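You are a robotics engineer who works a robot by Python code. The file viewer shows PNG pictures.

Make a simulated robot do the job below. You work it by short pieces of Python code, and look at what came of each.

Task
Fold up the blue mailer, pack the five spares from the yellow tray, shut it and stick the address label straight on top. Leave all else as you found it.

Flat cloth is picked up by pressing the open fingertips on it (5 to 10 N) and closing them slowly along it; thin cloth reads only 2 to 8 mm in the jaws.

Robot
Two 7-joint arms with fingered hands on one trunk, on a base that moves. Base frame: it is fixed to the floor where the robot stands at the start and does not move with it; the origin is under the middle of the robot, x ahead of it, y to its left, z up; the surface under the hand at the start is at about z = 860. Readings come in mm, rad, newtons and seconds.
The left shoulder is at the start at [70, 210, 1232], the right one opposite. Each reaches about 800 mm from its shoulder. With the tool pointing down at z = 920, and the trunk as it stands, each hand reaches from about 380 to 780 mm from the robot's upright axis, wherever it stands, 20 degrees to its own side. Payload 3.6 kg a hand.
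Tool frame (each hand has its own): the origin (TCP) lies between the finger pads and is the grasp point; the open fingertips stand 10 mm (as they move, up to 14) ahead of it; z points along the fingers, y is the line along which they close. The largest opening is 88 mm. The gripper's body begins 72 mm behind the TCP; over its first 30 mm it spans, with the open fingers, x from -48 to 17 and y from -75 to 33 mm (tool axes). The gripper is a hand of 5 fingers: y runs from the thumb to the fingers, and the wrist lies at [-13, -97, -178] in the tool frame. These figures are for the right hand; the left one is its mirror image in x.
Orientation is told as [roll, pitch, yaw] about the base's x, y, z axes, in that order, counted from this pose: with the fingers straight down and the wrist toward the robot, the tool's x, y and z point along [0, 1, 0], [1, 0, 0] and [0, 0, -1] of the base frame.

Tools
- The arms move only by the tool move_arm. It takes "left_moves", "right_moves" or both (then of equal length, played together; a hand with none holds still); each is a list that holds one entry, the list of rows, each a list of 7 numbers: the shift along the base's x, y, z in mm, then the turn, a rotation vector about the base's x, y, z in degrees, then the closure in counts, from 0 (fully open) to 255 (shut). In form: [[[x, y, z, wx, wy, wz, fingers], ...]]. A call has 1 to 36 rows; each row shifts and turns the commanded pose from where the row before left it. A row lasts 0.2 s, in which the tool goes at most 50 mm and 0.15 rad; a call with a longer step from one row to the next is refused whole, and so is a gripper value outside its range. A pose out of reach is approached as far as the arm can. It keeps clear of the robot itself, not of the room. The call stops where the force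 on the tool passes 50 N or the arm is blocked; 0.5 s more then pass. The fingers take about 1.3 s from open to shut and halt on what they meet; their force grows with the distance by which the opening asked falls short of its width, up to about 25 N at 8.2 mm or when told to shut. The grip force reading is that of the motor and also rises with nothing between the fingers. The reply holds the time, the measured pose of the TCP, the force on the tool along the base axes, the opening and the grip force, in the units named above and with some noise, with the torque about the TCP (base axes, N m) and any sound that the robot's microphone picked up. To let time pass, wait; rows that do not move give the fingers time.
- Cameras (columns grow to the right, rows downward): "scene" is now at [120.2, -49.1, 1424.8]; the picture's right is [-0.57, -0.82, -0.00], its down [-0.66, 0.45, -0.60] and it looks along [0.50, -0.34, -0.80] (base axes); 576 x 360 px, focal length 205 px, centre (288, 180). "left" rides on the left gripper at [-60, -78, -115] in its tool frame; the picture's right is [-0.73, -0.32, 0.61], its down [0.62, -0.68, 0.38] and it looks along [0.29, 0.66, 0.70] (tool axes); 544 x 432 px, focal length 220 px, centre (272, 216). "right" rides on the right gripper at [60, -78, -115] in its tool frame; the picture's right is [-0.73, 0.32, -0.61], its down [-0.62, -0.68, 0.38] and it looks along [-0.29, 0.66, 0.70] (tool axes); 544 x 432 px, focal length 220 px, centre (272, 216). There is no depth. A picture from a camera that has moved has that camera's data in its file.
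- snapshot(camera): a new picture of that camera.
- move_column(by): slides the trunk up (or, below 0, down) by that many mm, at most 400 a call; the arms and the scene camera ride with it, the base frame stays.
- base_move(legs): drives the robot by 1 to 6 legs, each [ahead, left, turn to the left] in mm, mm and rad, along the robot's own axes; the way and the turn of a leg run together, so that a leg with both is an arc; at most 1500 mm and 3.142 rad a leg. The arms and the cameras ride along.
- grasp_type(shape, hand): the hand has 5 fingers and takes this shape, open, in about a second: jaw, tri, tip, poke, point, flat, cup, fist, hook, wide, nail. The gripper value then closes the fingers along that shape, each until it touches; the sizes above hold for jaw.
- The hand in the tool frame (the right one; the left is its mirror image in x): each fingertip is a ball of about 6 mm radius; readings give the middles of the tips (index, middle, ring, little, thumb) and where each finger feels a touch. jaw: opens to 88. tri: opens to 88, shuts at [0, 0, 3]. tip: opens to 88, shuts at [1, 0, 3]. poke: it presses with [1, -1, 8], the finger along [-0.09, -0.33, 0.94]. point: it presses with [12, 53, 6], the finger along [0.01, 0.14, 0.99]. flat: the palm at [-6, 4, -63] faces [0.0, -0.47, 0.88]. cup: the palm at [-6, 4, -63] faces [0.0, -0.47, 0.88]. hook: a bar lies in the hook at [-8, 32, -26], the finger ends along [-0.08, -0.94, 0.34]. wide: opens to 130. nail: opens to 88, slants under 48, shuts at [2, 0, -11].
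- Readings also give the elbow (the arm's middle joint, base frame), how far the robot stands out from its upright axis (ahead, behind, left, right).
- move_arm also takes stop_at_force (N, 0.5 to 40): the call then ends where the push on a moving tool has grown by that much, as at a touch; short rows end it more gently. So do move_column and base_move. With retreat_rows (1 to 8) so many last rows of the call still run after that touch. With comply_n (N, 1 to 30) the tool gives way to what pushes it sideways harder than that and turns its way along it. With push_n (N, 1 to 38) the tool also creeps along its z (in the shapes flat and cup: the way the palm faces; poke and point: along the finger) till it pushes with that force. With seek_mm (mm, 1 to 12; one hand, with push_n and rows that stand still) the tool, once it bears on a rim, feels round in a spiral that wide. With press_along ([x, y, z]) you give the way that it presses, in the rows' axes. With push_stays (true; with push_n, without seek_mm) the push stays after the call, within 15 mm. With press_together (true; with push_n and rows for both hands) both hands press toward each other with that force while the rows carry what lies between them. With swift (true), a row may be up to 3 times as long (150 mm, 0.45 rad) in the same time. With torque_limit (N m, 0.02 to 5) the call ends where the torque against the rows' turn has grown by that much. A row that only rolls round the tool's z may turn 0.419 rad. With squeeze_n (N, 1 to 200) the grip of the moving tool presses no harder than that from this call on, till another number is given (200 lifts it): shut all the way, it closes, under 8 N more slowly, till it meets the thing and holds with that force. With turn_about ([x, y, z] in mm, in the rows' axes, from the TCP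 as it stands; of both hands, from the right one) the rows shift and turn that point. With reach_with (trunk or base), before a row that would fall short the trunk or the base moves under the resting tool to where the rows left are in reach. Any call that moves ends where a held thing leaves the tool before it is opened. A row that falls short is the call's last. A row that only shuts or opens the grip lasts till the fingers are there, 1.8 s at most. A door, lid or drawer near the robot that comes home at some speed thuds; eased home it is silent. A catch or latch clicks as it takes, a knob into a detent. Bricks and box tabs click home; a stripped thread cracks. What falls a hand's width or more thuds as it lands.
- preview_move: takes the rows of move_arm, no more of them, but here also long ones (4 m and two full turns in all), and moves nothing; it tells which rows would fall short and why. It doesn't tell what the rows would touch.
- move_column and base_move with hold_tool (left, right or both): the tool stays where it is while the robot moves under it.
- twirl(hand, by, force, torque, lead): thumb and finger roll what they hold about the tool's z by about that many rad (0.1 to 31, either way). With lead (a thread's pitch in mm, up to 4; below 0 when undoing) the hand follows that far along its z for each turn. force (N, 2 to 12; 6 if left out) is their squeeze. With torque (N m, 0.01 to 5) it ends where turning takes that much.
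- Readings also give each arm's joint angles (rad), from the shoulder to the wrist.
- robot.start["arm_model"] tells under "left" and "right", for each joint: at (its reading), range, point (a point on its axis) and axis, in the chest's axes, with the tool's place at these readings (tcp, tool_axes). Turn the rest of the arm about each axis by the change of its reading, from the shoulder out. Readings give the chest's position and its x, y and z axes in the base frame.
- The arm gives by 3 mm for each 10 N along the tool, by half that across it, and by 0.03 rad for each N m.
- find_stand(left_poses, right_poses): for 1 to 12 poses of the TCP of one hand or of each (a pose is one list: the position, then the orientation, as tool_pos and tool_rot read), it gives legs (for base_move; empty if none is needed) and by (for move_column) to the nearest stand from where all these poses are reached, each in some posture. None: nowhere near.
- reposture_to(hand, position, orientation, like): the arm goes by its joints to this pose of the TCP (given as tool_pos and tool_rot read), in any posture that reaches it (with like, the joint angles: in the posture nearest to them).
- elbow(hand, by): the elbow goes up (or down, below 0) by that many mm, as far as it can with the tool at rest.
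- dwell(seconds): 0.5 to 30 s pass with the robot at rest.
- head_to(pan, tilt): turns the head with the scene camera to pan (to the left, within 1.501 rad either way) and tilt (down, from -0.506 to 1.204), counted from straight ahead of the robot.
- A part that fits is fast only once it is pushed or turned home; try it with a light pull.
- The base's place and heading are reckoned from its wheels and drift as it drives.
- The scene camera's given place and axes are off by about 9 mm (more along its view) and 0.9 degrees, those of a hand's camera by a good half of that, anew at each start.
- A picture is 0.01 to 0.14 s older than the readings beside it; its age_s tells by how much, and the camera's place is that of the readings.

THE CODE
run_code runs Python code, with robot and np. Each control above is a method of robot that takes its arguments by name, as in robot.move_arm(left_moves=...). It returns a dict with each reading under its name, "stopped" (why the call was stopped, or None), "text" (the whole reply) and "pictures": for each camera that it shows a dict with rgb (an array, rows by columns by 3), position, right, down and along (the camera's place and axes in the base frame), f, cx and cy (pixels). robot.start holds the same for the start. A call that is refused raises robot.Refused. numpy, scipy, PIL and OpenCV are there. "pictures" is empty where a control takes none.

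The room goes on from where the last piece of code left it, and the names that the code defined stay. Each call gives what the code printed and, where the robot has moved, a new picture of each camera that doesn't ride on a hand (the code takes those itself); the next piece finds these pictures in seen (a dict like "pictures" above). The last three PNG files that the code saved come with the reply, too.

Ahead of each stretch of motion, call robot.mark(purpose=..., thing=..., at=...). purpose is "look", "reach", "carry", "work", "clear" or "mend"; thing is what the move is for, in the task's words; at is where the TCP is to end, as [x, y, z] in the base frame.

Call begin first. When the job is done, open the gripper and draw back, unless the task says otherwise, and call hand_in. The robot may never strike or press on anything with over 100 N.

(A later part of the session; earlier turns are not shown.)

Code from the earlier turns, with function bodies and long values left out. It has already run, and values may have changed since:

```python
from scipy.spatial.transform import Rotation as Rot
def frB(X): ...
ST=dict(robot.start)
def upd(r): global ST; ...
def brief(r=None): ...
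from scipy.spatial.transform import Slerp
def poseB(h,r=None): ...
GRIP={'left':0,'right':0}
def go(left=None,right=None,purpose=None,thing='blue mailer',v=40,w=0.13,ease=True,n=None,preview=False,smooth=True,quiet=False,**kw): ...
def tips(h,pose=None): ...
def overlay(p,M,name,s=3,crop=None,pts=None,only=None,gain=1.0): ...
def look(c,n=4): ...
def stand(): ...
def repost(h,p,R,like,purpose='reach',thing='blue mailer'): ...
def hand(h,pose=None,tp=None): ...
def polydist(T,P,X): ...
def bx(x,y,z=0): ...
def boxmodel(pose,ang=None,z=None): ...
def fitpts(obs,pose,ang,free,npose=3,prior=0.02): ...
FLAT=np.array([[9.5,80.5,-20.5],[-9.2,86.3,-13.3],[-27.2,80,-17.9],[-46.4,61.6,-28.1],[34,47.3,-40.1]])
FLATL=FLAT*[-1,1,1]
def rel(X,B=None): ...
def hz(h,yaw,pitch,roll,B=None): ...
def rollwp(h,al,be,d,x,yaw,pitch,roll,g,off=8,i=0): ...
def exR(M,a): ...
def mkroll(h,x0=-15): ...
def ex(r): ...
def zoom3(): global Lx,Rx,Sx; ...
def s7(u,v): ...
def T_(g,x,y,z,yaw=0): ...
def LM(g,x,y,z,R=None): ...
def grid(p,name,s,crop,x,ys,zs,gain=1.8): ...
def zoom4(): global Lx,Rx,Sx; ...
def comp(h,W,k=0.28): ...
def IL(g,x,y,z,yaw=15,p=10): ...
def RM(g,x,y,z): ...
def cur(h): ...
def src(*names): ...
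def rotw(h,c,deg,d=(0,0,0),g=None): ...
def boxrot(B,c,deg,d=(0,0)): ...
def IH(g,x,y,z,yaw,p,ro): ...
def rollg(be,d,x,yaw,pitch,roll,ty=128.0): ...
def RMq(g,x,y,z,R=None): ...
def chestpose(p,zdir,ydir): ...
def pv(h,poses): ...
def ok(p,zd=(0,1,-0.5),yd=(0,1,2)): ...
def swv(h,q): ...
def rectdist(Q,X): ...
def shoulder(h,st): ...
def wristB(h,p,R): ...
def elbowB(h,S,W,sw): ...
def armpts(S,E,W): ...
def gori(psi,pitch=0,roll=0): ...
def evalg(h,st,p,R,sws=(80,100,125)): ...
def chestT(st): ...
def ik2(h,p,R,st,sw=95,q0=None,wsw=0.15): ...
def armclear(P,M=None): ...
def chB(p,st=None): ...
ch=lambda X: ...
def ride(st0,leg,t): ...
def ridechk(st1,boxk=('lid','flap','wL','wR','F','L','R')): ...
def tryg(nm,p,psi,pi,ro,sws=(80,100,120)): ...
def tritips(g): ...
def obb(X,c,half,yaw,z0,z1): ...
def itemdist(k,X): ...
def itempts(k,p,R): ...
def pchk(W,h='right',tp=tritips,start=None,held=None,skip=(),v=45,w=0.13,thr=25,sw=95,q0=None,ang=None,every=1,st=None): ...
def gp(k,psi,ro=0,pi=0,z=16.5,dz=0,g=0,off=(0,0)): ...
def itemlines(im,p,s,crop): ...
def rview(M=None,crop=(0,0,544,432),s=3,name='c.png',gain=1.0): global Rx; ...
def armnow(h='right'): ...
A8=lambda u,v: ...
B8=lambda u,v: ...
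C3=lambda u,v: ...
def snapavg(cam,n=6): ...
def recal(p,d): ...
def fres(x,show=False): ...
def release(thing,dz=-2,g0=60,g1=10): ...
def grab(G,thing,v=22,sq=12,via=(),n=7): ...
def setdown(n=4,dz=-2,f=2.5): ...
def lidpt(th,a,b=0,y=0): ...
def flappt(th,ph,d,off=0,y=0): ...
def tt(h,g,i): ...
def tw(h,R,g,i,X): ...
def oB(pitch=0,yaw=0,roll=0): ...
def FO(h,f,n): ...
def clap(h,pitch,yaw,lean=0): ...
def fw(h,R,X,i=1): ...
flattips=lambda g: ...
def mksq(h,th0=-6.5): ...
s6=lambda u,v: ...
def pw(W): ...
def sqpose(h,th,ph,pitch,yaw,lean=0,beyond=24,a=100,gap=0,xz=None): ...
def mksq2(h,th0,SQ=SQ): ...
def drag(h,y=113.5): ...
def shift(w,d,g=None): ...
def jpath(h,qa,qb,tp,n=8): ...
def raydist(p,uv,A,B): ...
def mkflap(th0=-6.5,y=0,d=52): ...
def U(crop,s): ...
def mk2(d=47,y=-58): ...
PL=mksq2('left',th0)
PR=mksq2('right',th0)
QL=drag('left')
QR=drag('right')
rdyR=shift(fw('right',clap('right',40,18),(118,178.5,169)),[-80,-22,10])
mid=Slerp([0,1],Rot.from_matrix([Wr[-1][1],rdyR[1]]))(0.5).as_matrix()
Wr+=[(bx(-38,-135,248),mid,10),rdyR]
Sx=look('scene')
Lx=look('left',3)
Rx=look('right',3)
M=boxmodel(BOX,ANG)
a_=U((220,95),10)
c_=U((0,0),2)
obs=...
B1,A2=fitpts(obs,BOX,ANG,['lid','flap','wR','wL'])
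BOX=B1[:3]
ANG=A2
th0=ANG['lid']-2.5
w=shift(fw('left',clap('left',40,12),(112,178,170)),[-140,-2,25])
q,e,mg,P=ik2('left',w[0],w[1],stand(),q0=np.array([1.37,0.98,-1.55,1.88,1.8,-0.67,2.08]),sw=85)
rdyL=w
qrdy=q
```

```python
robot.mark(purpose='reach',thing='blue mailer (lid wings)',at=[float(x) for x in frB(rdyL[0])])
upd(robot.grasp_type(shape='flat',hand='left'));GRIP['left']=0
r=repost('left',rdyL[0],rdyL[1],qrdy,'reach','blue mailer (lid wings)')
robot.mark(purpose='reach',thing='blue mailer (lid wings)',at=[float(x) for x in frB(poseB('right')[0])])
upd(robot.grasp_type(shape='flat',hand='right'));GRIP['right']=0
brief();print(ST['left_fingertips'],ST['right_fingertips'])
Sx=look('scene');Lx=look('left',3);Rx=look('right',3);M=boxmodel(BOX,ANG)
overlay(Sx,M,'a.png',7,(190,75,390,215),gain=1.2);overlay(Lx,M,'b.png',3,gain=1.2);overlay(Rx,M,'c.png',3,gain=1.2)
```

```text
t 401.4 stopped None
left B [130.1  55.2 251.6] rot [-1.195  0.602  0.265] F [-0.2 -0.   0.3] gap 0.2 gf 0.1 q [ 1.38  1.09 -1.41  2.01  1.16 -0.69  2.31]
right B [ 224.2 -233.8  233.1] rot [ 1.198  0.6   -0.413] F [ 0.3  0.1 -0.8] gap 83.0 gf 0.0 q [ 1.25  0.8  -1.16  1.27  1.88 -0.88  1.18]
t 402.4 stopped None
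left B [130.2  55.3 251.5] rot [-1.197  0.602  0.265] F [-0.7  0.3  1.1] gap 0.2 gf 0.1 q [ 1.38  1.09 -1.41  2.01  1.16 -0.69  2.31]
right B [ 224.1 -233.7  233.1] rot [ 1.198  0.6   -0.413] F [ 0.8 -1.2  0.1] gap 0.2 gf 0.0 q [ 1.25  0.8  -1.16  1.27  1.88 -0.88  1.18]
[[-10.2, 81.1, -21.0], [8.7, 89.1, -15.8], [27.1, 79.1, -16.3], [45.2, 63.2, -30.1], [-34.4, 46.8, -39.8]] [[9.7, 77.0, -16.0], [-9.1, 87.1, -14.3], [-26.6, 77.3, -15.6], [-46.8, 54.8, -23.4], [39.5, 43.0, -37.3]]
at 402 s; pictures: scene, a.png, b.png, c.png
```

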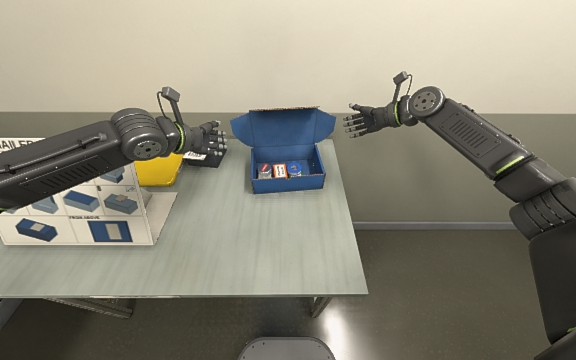

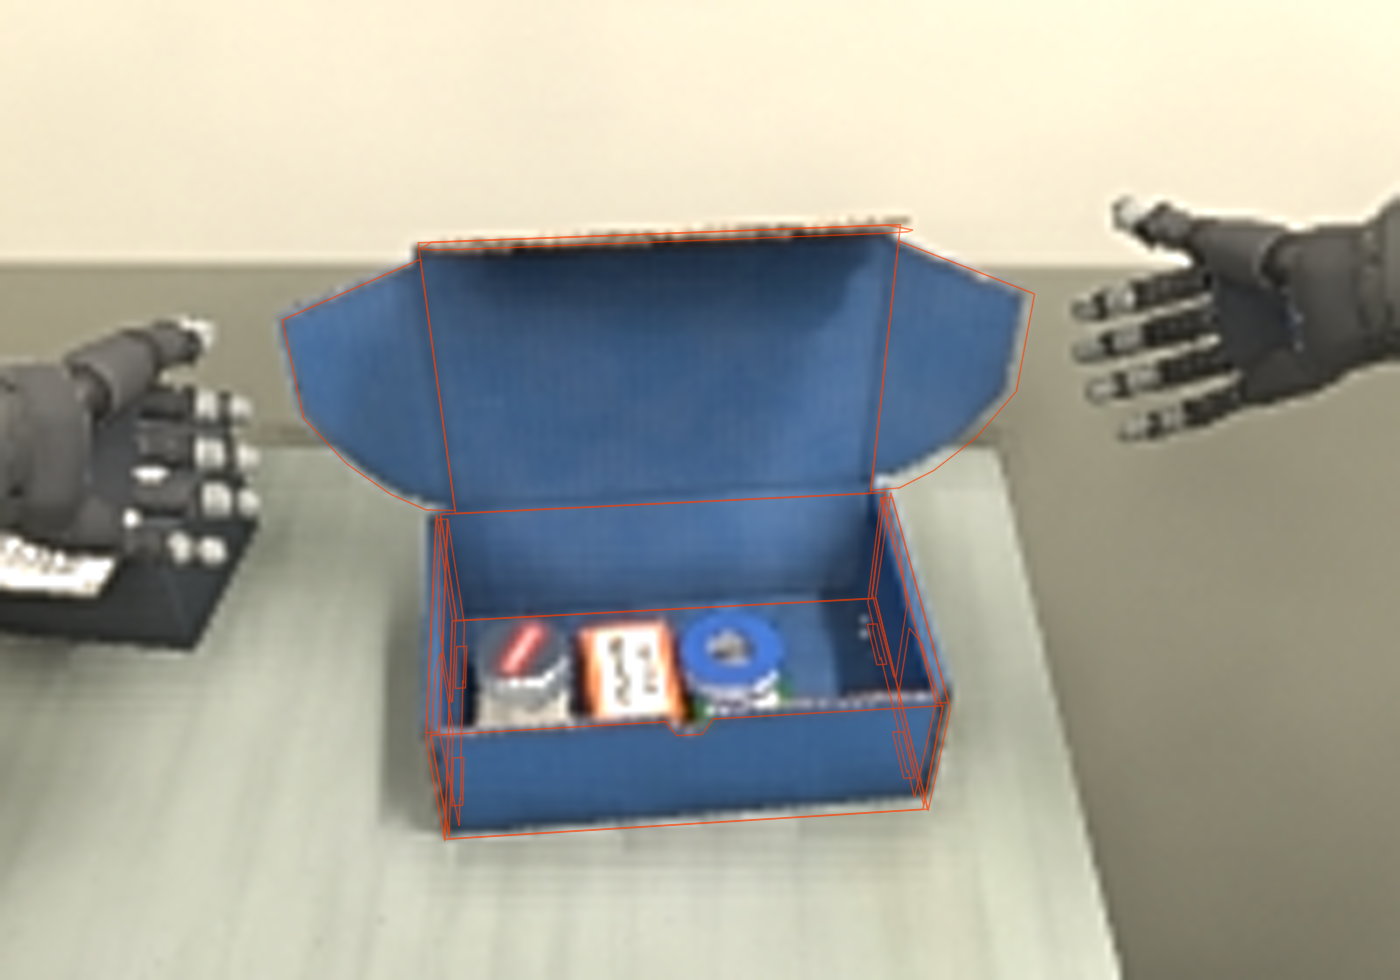

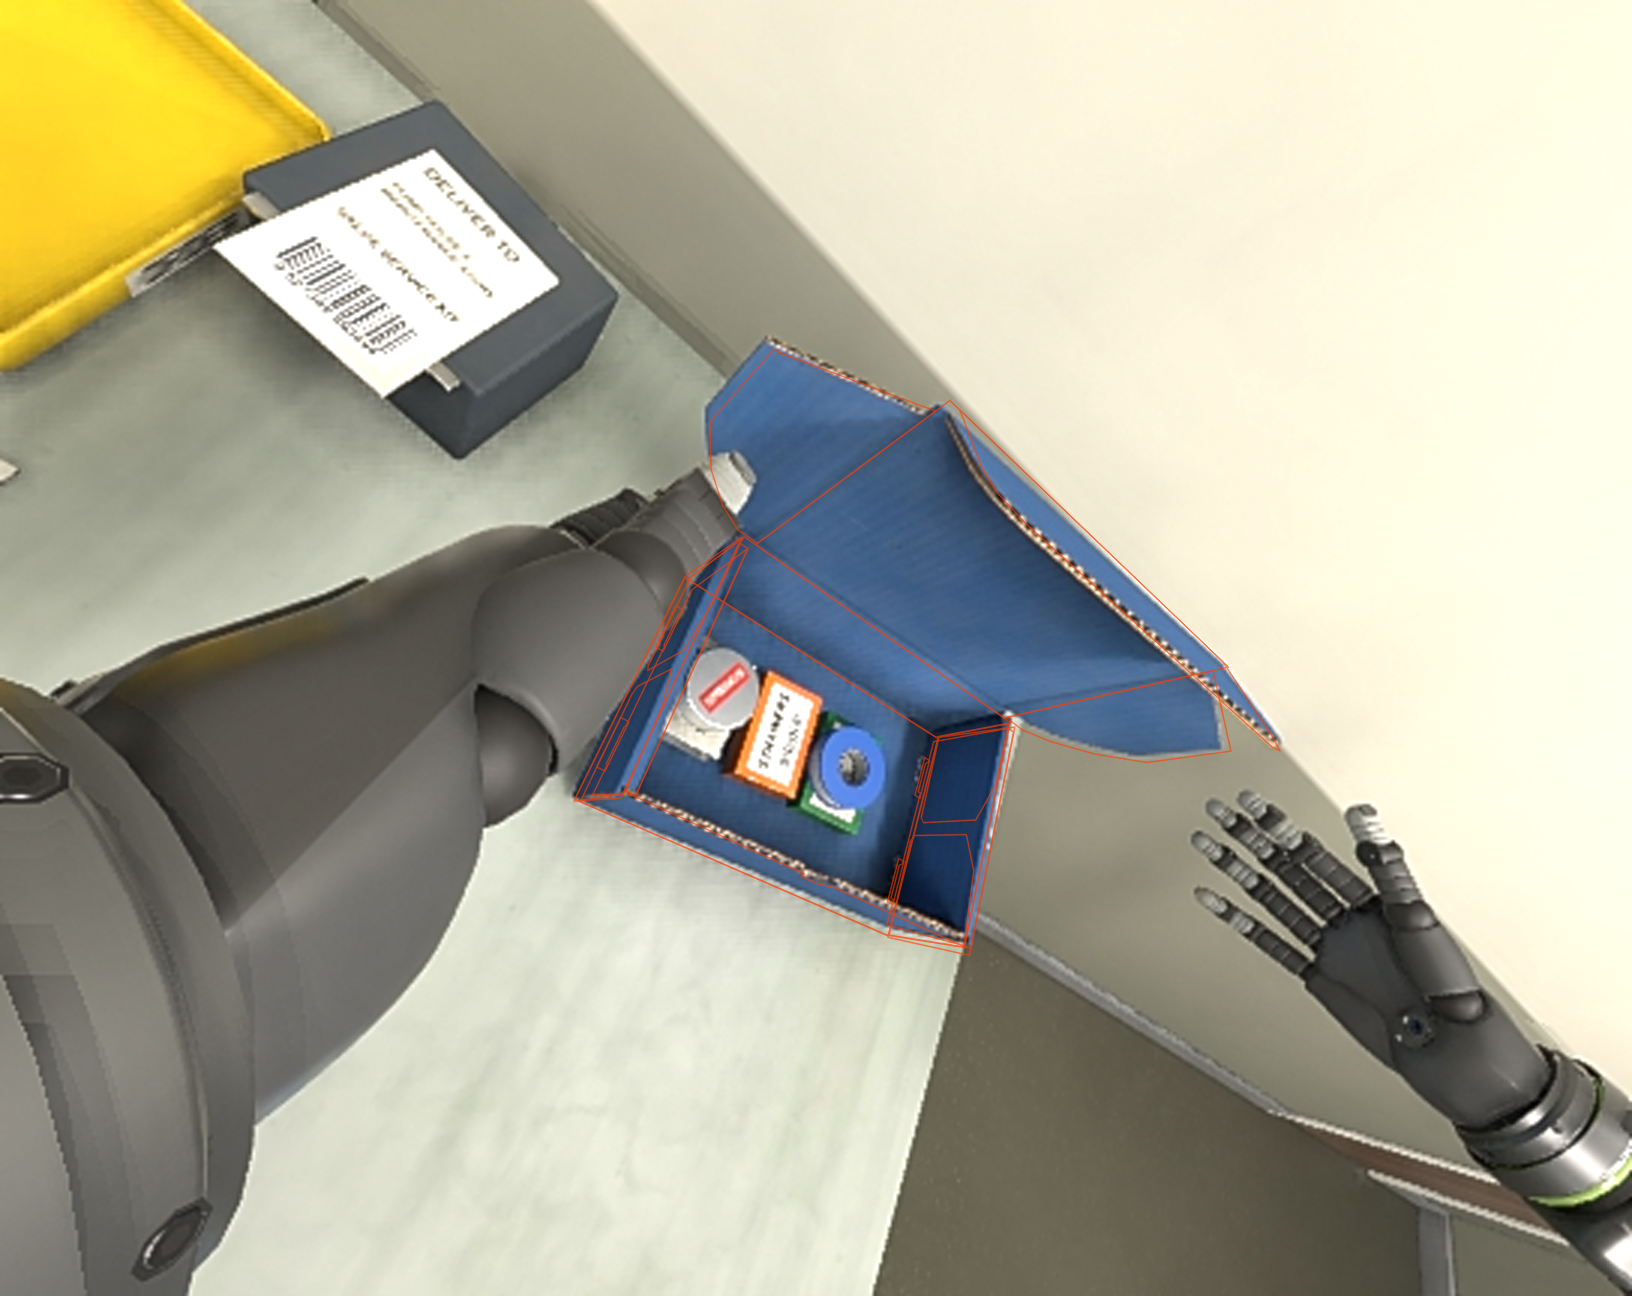

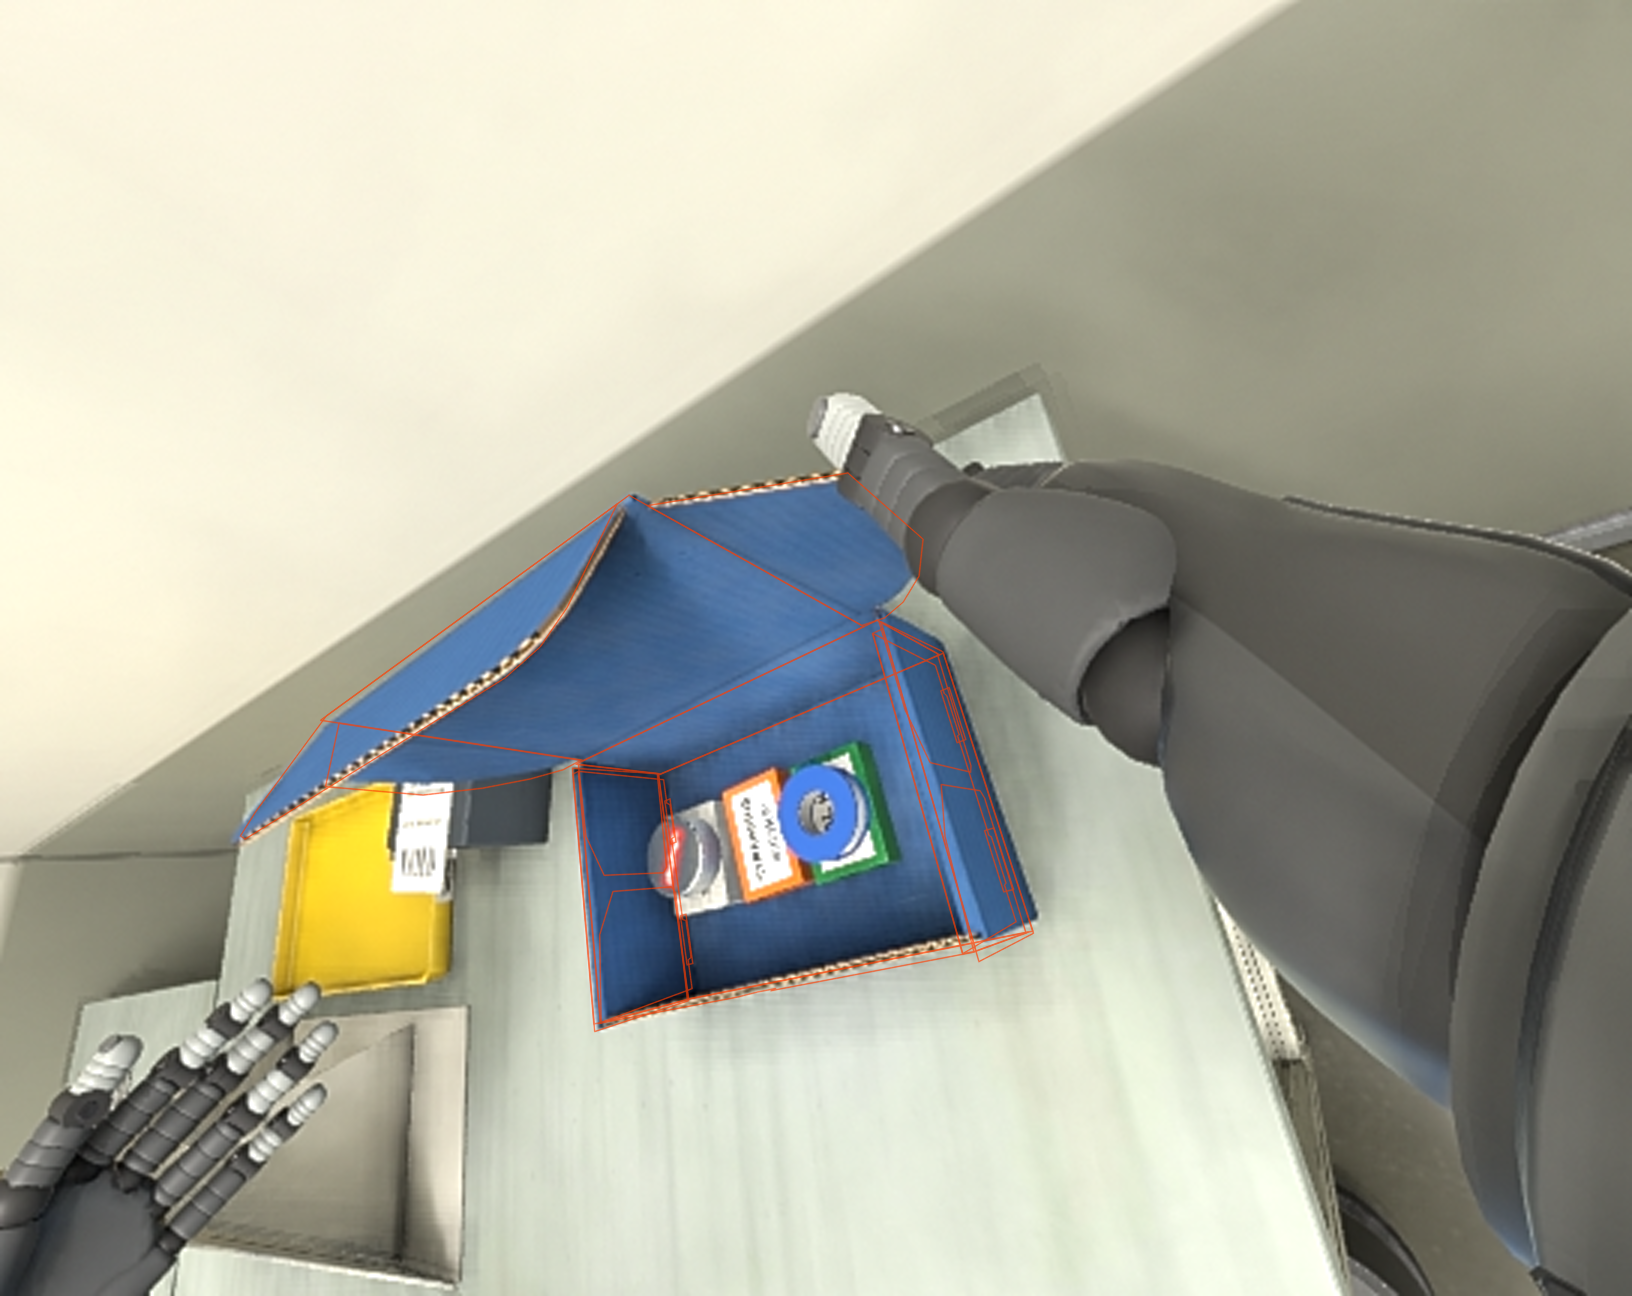

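```python
Llab=Lx;Rlab=Rx
a_=U((190,75),7);c_=U((0,0),3)
obs=[(Sx,'base',3,a_(447,833)),(Sx,'base',2,a_(925,797)),(Sx,'lid',1,a_(416,243)),(Sx,'wL',5,a_(280,318)),(Sx,'wR',5,a_(1024,290)),(Sx,'F',(76,-116),a_(437,735)),(Sx,'F',(76,116),a_(938,695)),
(Lx,'wL',5,c_(770,340)),(Lx,'wL',4,c_(706,410)),(Lx,'lid',1,c_(942,403)),(Lx,'wR',5,c_(1222,745)),(Lx,'lid',3,c_(1007,715)),(Lx,'F',(76,-116),c_(630,795)),(Lx,'F',(76,116),c_(965,938)),(Lx,'base',3,c_(577,795)),(Lx,'flap',4,c_(1275,742)),
(Rx,'lid',2,c_(632,497)),(Rx,'wR',5,c_(850,476)),(Rx,'F',(76,-116),c_(600,1025)),(Rx,'F',(76,116),c_(978,937)),(Rx,'base',2,c_(1037,915)),(Rx,'lid',0,c_(580,762)),(Rx,'flap',3,c_(245,835))]
B1,A2=fitpts(obs,BOX,ANG,['lid','flap','wR','wL','B'])
B1,A2=fitpts(obs,BOX,ANG,['lid','flap','wR','wL'])
BOX=B1[:3];ANG=A2;th0=ANG['lid']-2.5
FT={'left':np.array(ST['left_fingertips'])*[-1,1,1],'right':np.array(ST['right_fingertips'])}
FT={h:(FT[h]+FLAT)/2 for h in FT}
def sqpose(h,th,ph,pitch,yaw,lean=0,beyond=24,a=100,gap=0,xz=None):
    R=clap(h,pitch,yaw,lean);k='wL' if h=='left' else 'wR';M=boxmodel(BOX,{**ANG,'lid':th+90-ANG['B'],k:ph})
    e=lidpt(th,a,66*np.sin(np.radians(ph))-beyond) if xz is None else xz
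    for y in np.arange(220,90,-0.5):
        w=fw(h,R,(e[0],y,e[2]));H=hand(h,w,FT[h]);d=polydist(*M[k],H[0])[0]-H[1]
        if d.min()<=gap:break
    return w,y,H[2][d.argmin()]
def mksq2(h,th0,SQ):
    o=[]
    for dt,ph,p,yw,gap,by,a in SQ:
        w,y,n=sqpose(h,th0+dt,ph,p,yw,gap=gap,beyond=by,a=a);o.append(w)
        print(h,round(th0+dt,1),ph,y,n,rel(w[0]+w[1]@(FLATL if h=='left' else FLAT)[1]).round(1))
    return o
SQL=((0,3,40,22,9,28,98),(1,12,40,22,0,30,98),(2,26,40,20,0,32,98),(3.5,45,40,13,0,33,98),(5,65,40,7,0,31,100),(6.5,82,40,5,0,28,103),(8,98,40,6,0,25,104))
SQR=((0,13,40,18,10,28,98),(1,14,40,18,0,30,98),(2,26,40,17,0,32,98),(3.5,45,40,13,0,33,98),(5,65,40,7,0,31,100),(6.5,82,40,5,0,28,103),(8,98,40,6,0,25,104))
PL=mksq2('left',th0,SQL);PR=mksq2('right',th0,SQR)
AL=[shift(PL[0],[-42,17,4]),PL[0]];AR=[shift(PR[0],[-35,-14,3]),PR[0]]
go(left=AL+PL[1:],right=AR+PR[1:],preview=True,v=20)
pchk(AL,'left',lambda g:FT['left'],v=15,sw=85);pchk(AR,'right',lambda g:FT['right'],v=15,sw=75)
```

```text
pose [229.3 -71.3   5.7   0.    0.    0. ] {'B': 89.4, 'lid': -2.9, 'eBR': 90.0, 'wR': 15.2, 'iR': 92.0, 'F': 92.0, 'eBL': 90.0, 'eFR': 90.0, 'R': 90.0, 'sR': 88.0, 'eFL': 90.0, 'L': 90.5, 'sL': 88.0, 'iL': 91.0, 'wL': 2.6, 'flap': 65.7} res [0.6 0.6 0.5 0.4 1.  0.8 0.5 0.4 1.2 1.3 2.8 1.3 2.5 0.4 1.2 0.5 2.7 2.8
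 2.2 5.3 2.2 0.8 3.2]
pose [228.9 -71.3   5.7   0.    0.    0. ] {'B': 87.5, 'lid': -0.2, 'eBR': 90.0, 'wR': 15.5, 'iR': 92.0, 'F': 92.0, 'eBL': 90.0, 'eFR': 90.0, 'R': 90.0, 'sR': 88.0, 'eFL': 90.0, 'L': 90.5, 'sL': 88.0, 'iL': 91.0, 'wL': 3.0, 'flap': 64.9} res [0.7 0.7 0.5 0.4 0.9 0.8 0.5 0.3 1.1 1.3 2.6 1.8 2.4 0.3 1.4 0.5 2.8 2.9
 2.  5.3 2.2 0.9 3.4]
left -2.7 3 180.0 ring [109.1 180.  171.5]
left -1.7 12 165.5 ring [ 99.1 165.5 172.2]
left -0.7 26 160.5 ring [ 84.2 160.5 172.7]
left 0.8 45 151.5 ring [ 64.9 151.5 172.5]
left 2.3 65 137.5 ring [ 47.2 137.5 173.5]
left 3.8 82 123.5 ring [ 35.9 123.5 175. ]
left 5.3 98 110.5 middle [ 30.2 110.5 174.6]
right -2.7 13 182.5 ring [  97.7 -182.5  172. ]
right -1.7 14 168.0 ring [  96.9 -168.   172.3]
right -0.7 26 163.0 ring [  84.2 -163.   172.7]
right 0.8 45 152.5 ring [  64.9 -152.5  172.5]
right 2.3 65 138.5 ring [  47.2 -138.5  173.5]
right 3.8 82 124.5 ring [  35.9 -124.5  175. ]
right 5.3 98 112.5 index [  30.2 -112.5  174.6]
15 rows; every row is in reach
left fingertips at the last pose, as now bent (base frame): [[616.0, -384.0, 1058.0], [611.0, -384.0, 1037.0], [592.0, -384.0, 1029.0], [565.0, -373.0, 1028.0], [602.0, -380.0, 1101.0]]
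right fingertips at the last pose, as now bent (base frame): [[587.0, -607.0, 1059.0], [582.0, -610.0, 1038.0], [564.0, -608.0, 1030.0], [533.0, -603.0, 1031.0], [576.0, -610.0, 1108.0]]
12 rows
0 [130, 55, 252] e0 q4:0.50 sw85 {}
1 [134, 59, 250] e0 q4:0.53 sw85 {}
2 [143, 67, 247] e0 q4:0.58 sw85 {}
3 [155, 76, 244] e0 q4:0.66 sw85 {}
4 [167, 83, 240] e0 q4:0.73 sw85 {}
5 [180, 88, 237] e0 q6:0.77 sw85 {}
6 [192, 92, 235] e0 q6:0.77 sw85 {}
7 [205, 94, 233] e0 q6:0.75 sw85 {}
8 [218, 94, 231] e0 q6:0.74 sw85 {'wL': 'index17'}
9 [231, 93, 229] e0 q6:0.73 sw85 {'wL': 'middle12'}
10 [244, 88, 228] e0 q6:0.73 sw85 {'wL': 'ring13'}
11 [254, 84, 227] e0 q6:0.72 sw85 {'wL': 'ring9'}
12 [259, 82, 227] e0 q6:0.72 sw85 {'wL': 'ring9'}
7 rows
0 [224, -234, 233] e0 q6:0.54 sw75 {}
1 [228, -234, 233] e0 q6:0.53 sw75 {'wR': 'index23'}
2 [237, -233, 232] e0 q6:0.52 sw75 {'wR': 'index18'}
3 [248, -231, 231] e0 q6:0.51 sw75 {'wR': 'index15'}
4 [259, -228, 230] e0 q6:0.50 sw75 {'wR': 'middle16'}
5 [269, -222, 229] e0 q6:0.49 sw75 {'wR': 'ring14'}
6 [276, -217, 228] e0 q6:0.48 sw75 {'wR': 'ring12'}
7 [280, -214, 228] e0 q6:0.48 sw75 {'wR': 'ring12'}
at 402 s; pictures: scene
```

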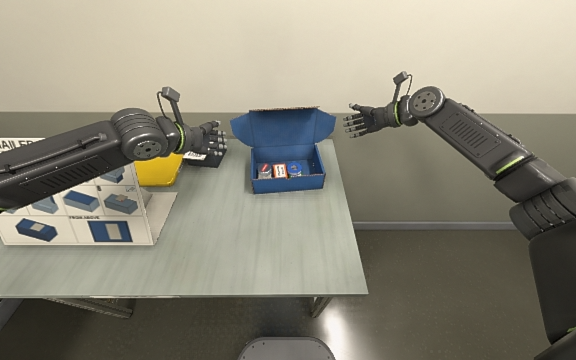

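```python
r=go(left=AL,right=AR,purpose='reach',thing='blue mailer (lid wings)',v=30,quiet=True);print(r['stopped'])
r=go(left=PL[1:4],right=PR[1:4],purpose='work',thing='blue mailer (lid wings)',v=11)
def v3(ang,gain=1.2):
    global Sx,Lx,Rx
    Sx=look('scene');Lx=look('left',3);Rx=look('right',3);M=boxmodel(BOX,{**ANG,**ang}) if ang is not None else None
    o=['lid','flap','wL','wR','F','sL','sR']
    overlay(Sx,M,'a.png',7,(190,75,390,215),gain=gain,only=o);overlay(Lx,M,'b.png',3,gain=gain,only=o);overlay(Rx,M,'c.png',3,gain=gain,only=o)
v3({'lid':3.3,'wL':45,'wR':45})
```

```text
None
t 406.6 stopped None
left B [224.8  40.1 227.9] rot [-1.196  0.598  0.27 ] F [0.3 2.8 0. ] gap 0.2 gf 0.1 q [ 1.43  0.83 -1.5   1.58  1.34 -0.59  2.06]
right B [ 245.5 -182.9  227.5] rot [ 1.189  0.601 -0.503] F [ 0.4 -3.5 -0.1] gap 0.2 gf 0.0 q [ 1.31  0.69 -1.26  1.28  1.72 -0.76  1.43]
 err left [ 0.2  0.2 -0.4] [ 0.1 -0.3  0.2]
 err right [-1.4 -0.6 -0.8] [-0.3 -0.  -0.2]
['left_touch: [-, [12.7, 61.9, -39.2], [28.2, 73.1, -33.7], -, -]', 'right_touch: [-, -, [-28.0, 57.5, -38.1], [-43.8, 68.9, -29.9], -]', "left joints allow a turn about the tool's z of: [2.269, -1.222]", "right joints allow a turn about the tool's z of: [0.873, -1.745]"]
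at 407 s; pictures: scene, a.png, b.png, c.png
```

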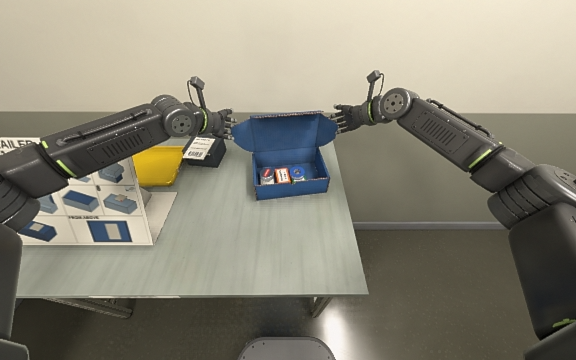

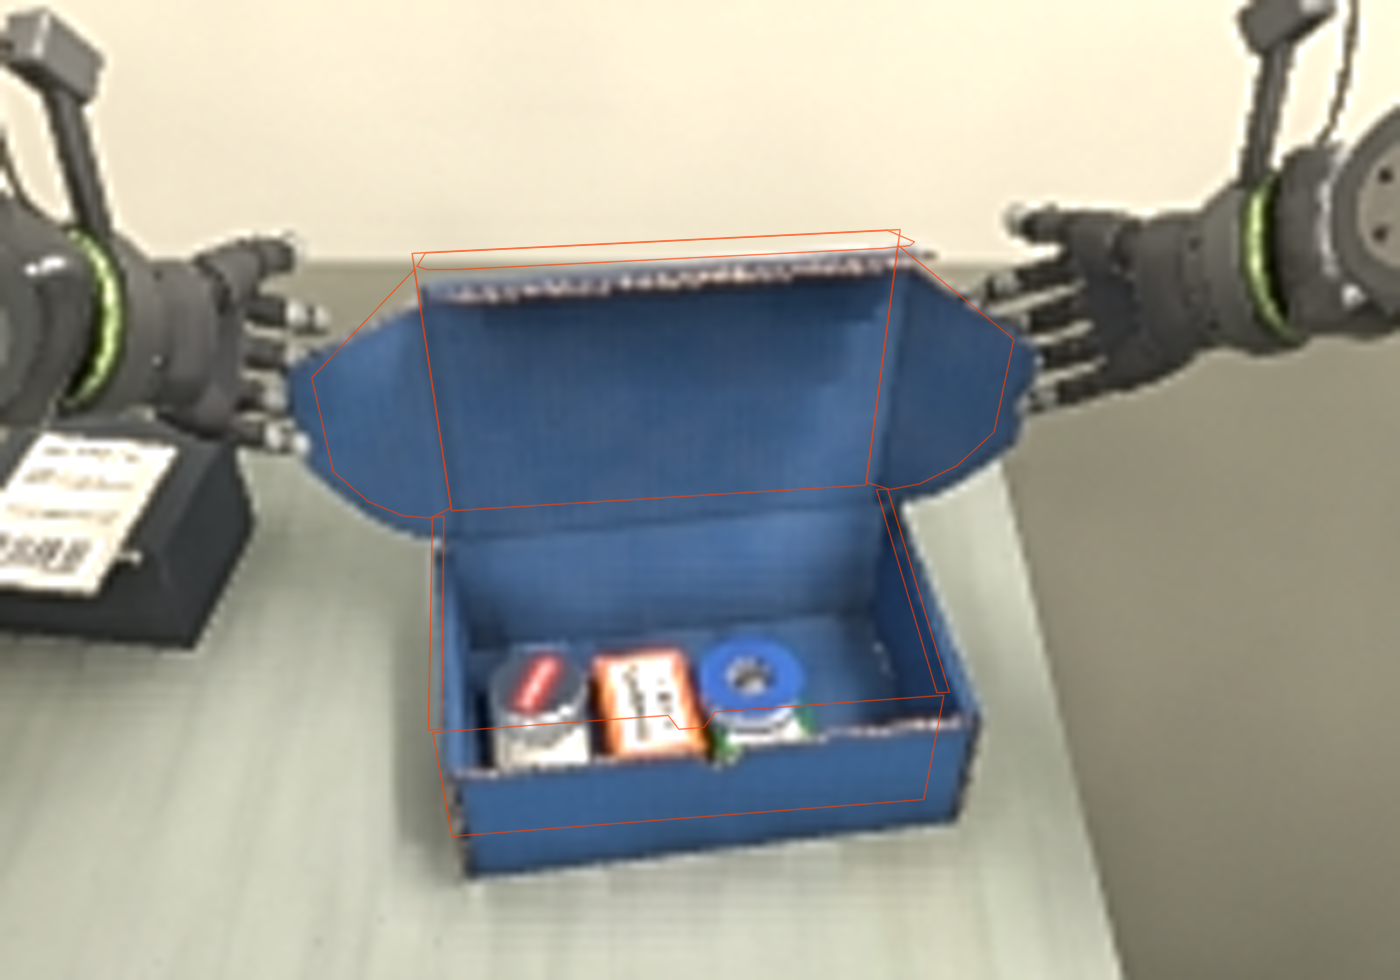

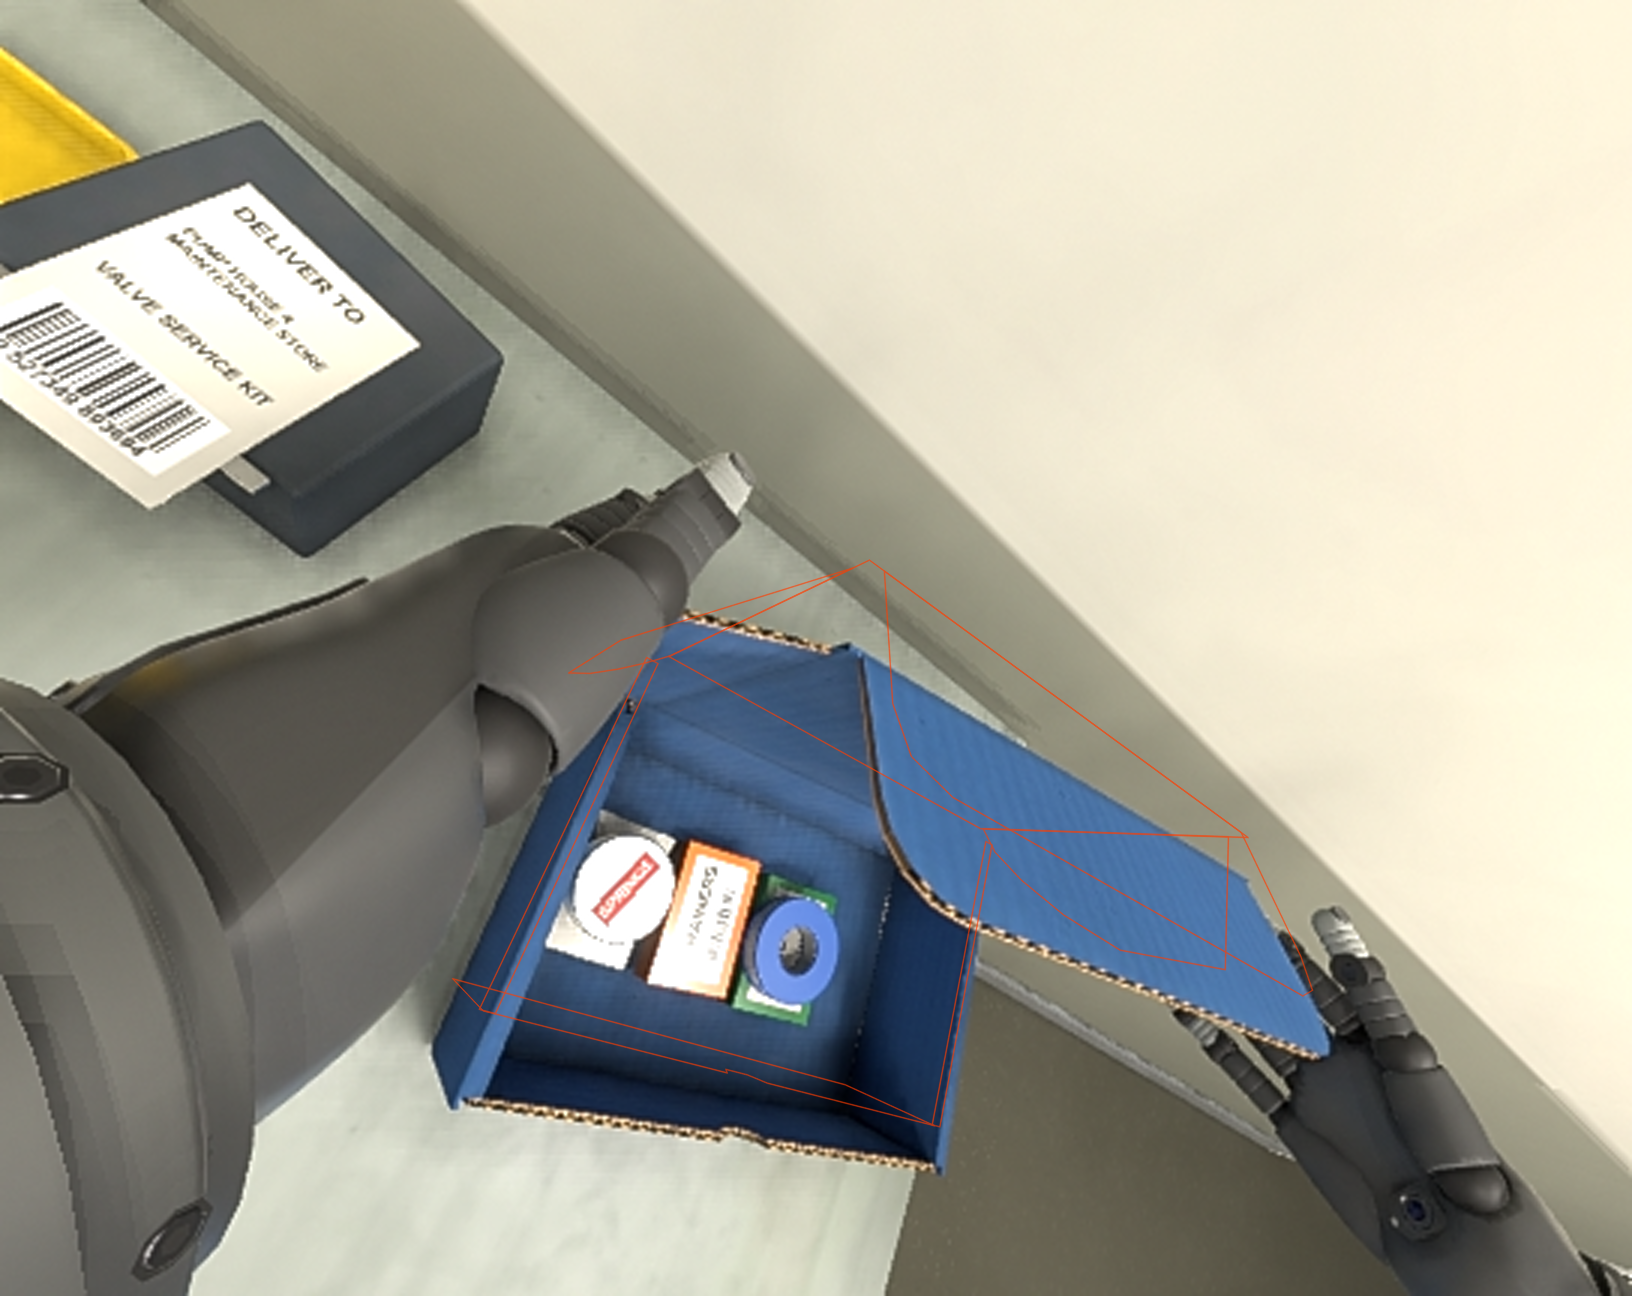

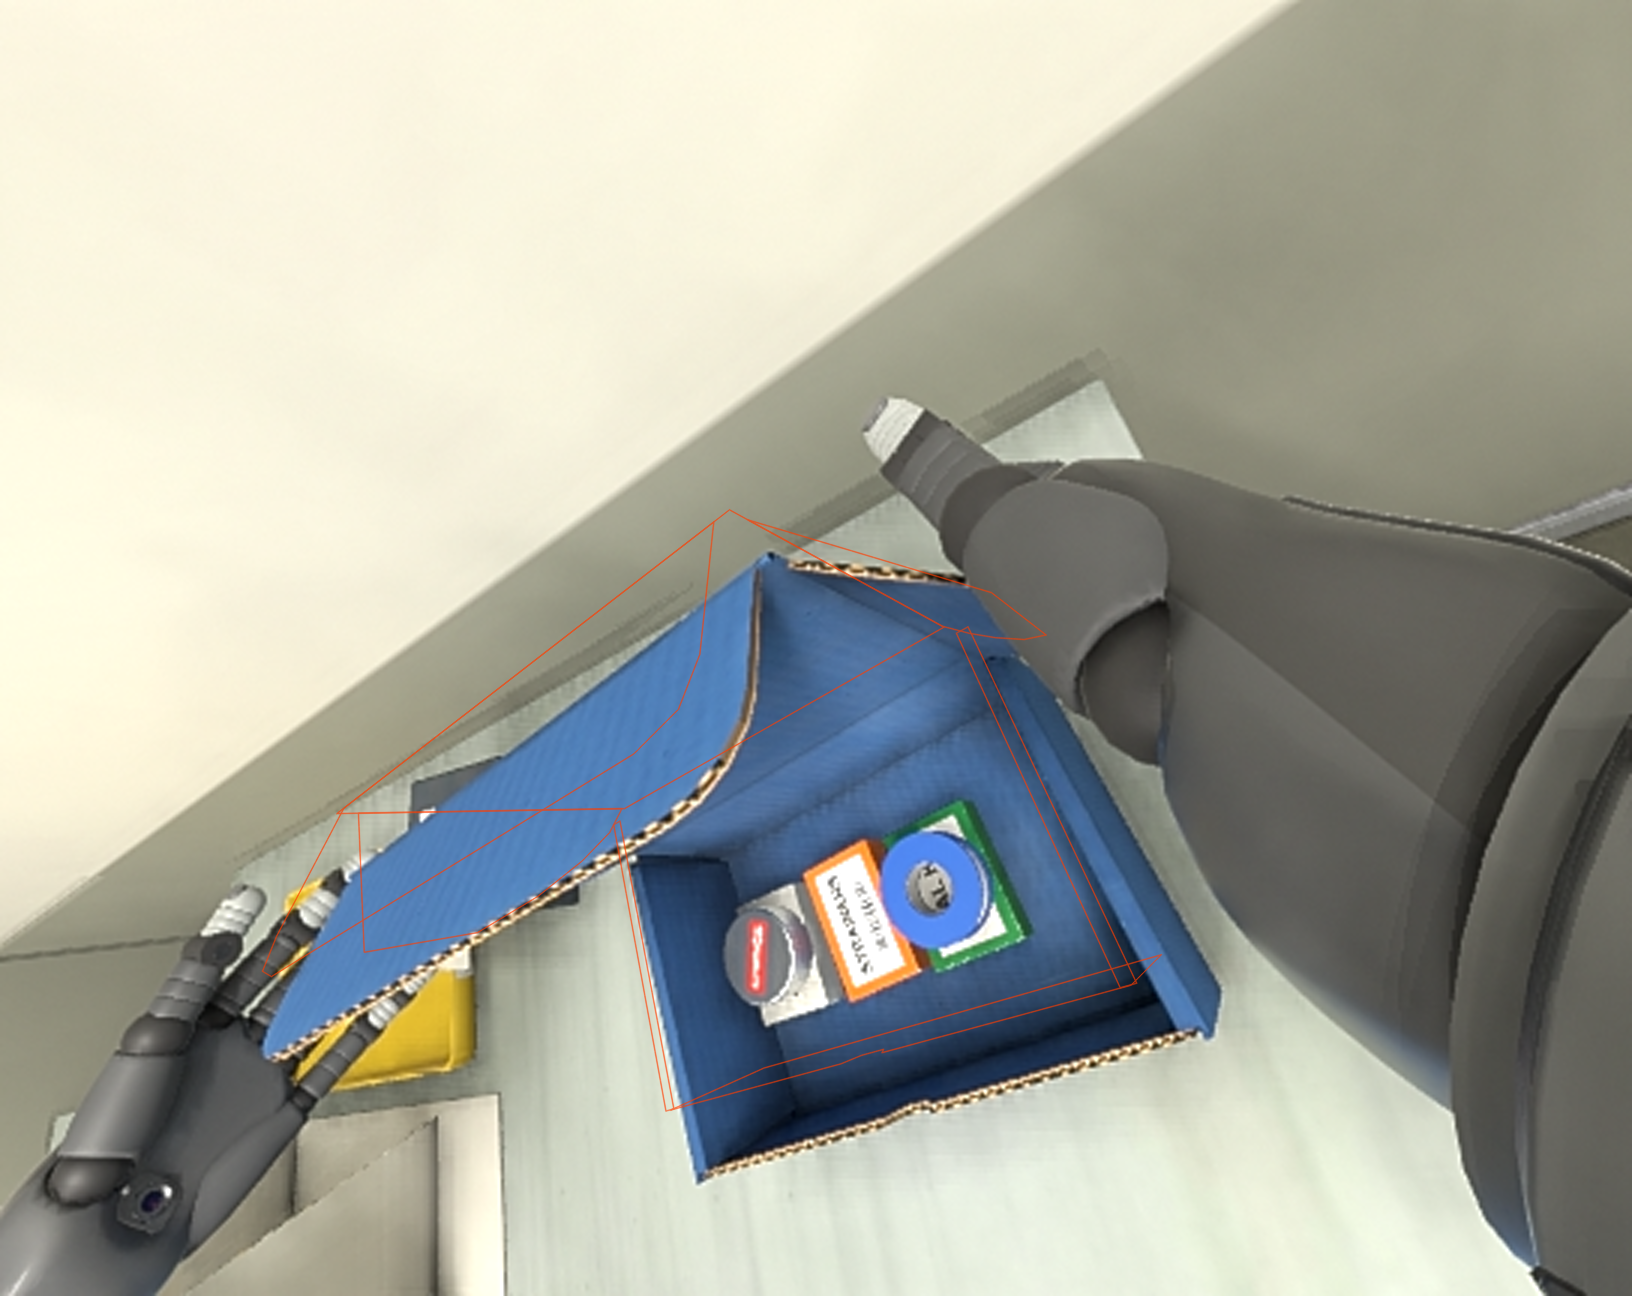

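```python
a_=U((190,75),7);c_=U((0,0),3)
obs=[(Sx,'base',3,a_(466,880)),(Sx,'base',2,a_(958,820)),(Sx,'lid',1,a_(420,283)),(Sx,'wL',5,a_(287,372)),(Sx,'wR',5,a_(1040,345)),(Sx,'F',(76,-116),a_(455,775)),(Sx,'F',(76,116),a_(968,718)),(Sx,'wL',4,a_(305,462)),(Sx,'wR',4,a_(1018,440)),
(Lx,'lid',1,c_(850,645)),(Lx,'lid',2,c_(1248,880)),(Lx,'F',(76,-116),c_(467,1100)),(Lx,'F',(76,116),c_(935,1168)),(Lx,'base',3,c_(433,1052)),(Lx,'flap',4,c_(1320,1057)),
(Rx,'lid',2,c_(770,553)),(Rx,'F',(76,-116),c_(705,1175)),(Rx,'F',(76,116),c_(1203,1030)),(Rx,'base',2,c_(1222,992)),(Rx,'flap',3,c_(270,1060))]
B1,A2=fitpts(obs,[200,-78,8],{**ANG,'wL':28,'wR':28},['lid','flap','wR','wL'])
BOX=B1[:3];ANG=A2
for h in('left','right'):
    print(h,ST[h+'_fingertips']);print(rel(tips(h)).round(1));p,R=poseB(h);print([rel(p+R@np.array(t)).round(1) for t in ST[h+'_touch'] if t is not None and not isinstance(t,str)])
M=boxmodel([0,0,0],ANG);print(M['wL'][1].round(1),M['wR'][1].round(1));v3({})
```

```text
pose [206.8 -80.7   8.2   0.    0.    0. ] {'B': 87.5, 'lid': 2.8, 'eBR': 90.0, 'wR': 37.2, 'iR': 92.0, 'F': 92.0, 'eBL': 90.0, 'eFR': 90.0, 'R': 90.0, 'sR': 88.0, 'eFL': 90.0, 'L': 90.5, 'sL': 88.0, 'iL': 91.0, 'wL': 10.0, 'flap': 63.6} res [0.5 0.8 0.4 1.  0.5 1.4 0.8 0.6 0.5 1.3 1.2 5.6 0.4 1.3 0.3 4.7 1.1 9.4
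 3.2 0.2]
left [[-10.2, 81.1, -21.0], [9.4, 88.3, -16.6], [27.8, 83.1, -25.8], [45.2, 63.2, -30.1], [-34.4, 46.8, -39.8]]
[[102.1 157.5 192.6]
 [ 96.2 158.6 172.2]
 [ 79.7 169.  163.7]
 [ 53.  170.6 162.9]
 [ 88.1 161.7 236.3]]
[array([ 70.9, 173.3, 191.3]), array([ 70.7, 173.8, 171.5])]
right [[9.7, 77.7, -17.0], [-9.3, 88.5, -16.2], [-26.8, 81.8, -20.4], [-46.4, 63.1, -28.8], [34.4, 46.9, -38.2]]
[[  84.6 -148.2  192.4]
 [  80.9 -153.5  171.5]
 [  63.9 -157.2  163.2]
 [  35.9 -160.8  161.4]
 [  73.  -154.4  235.2]]
[array([  41.5, -165.4,  181.5]), array([  41.6, -163.6,  160.4])]
[[ 80.  110.2  80.5]
 [ 77.4 124.7  83.4]
 [ 74.5 141.2  96.2]
 [ 71.1 159.6 117.8]
 [ 68.3 175.1 146.3]
 [ 68.  175.1 198.5]
 [ 79.3 110.2 220.2]] [[  80.  -110.2   80.5]
 [  71.  -121.9   83.4]
 [  60.9 -135.2   96.1]
 [  49.4 -150.1  117.7]
 [  39.8 -162.7  146.2]
 [  39.5 -162.7  198.3]
 [  79.3 -110.2  220.2]]
at 407 s; pictures: a.png, b.png, c.png
```

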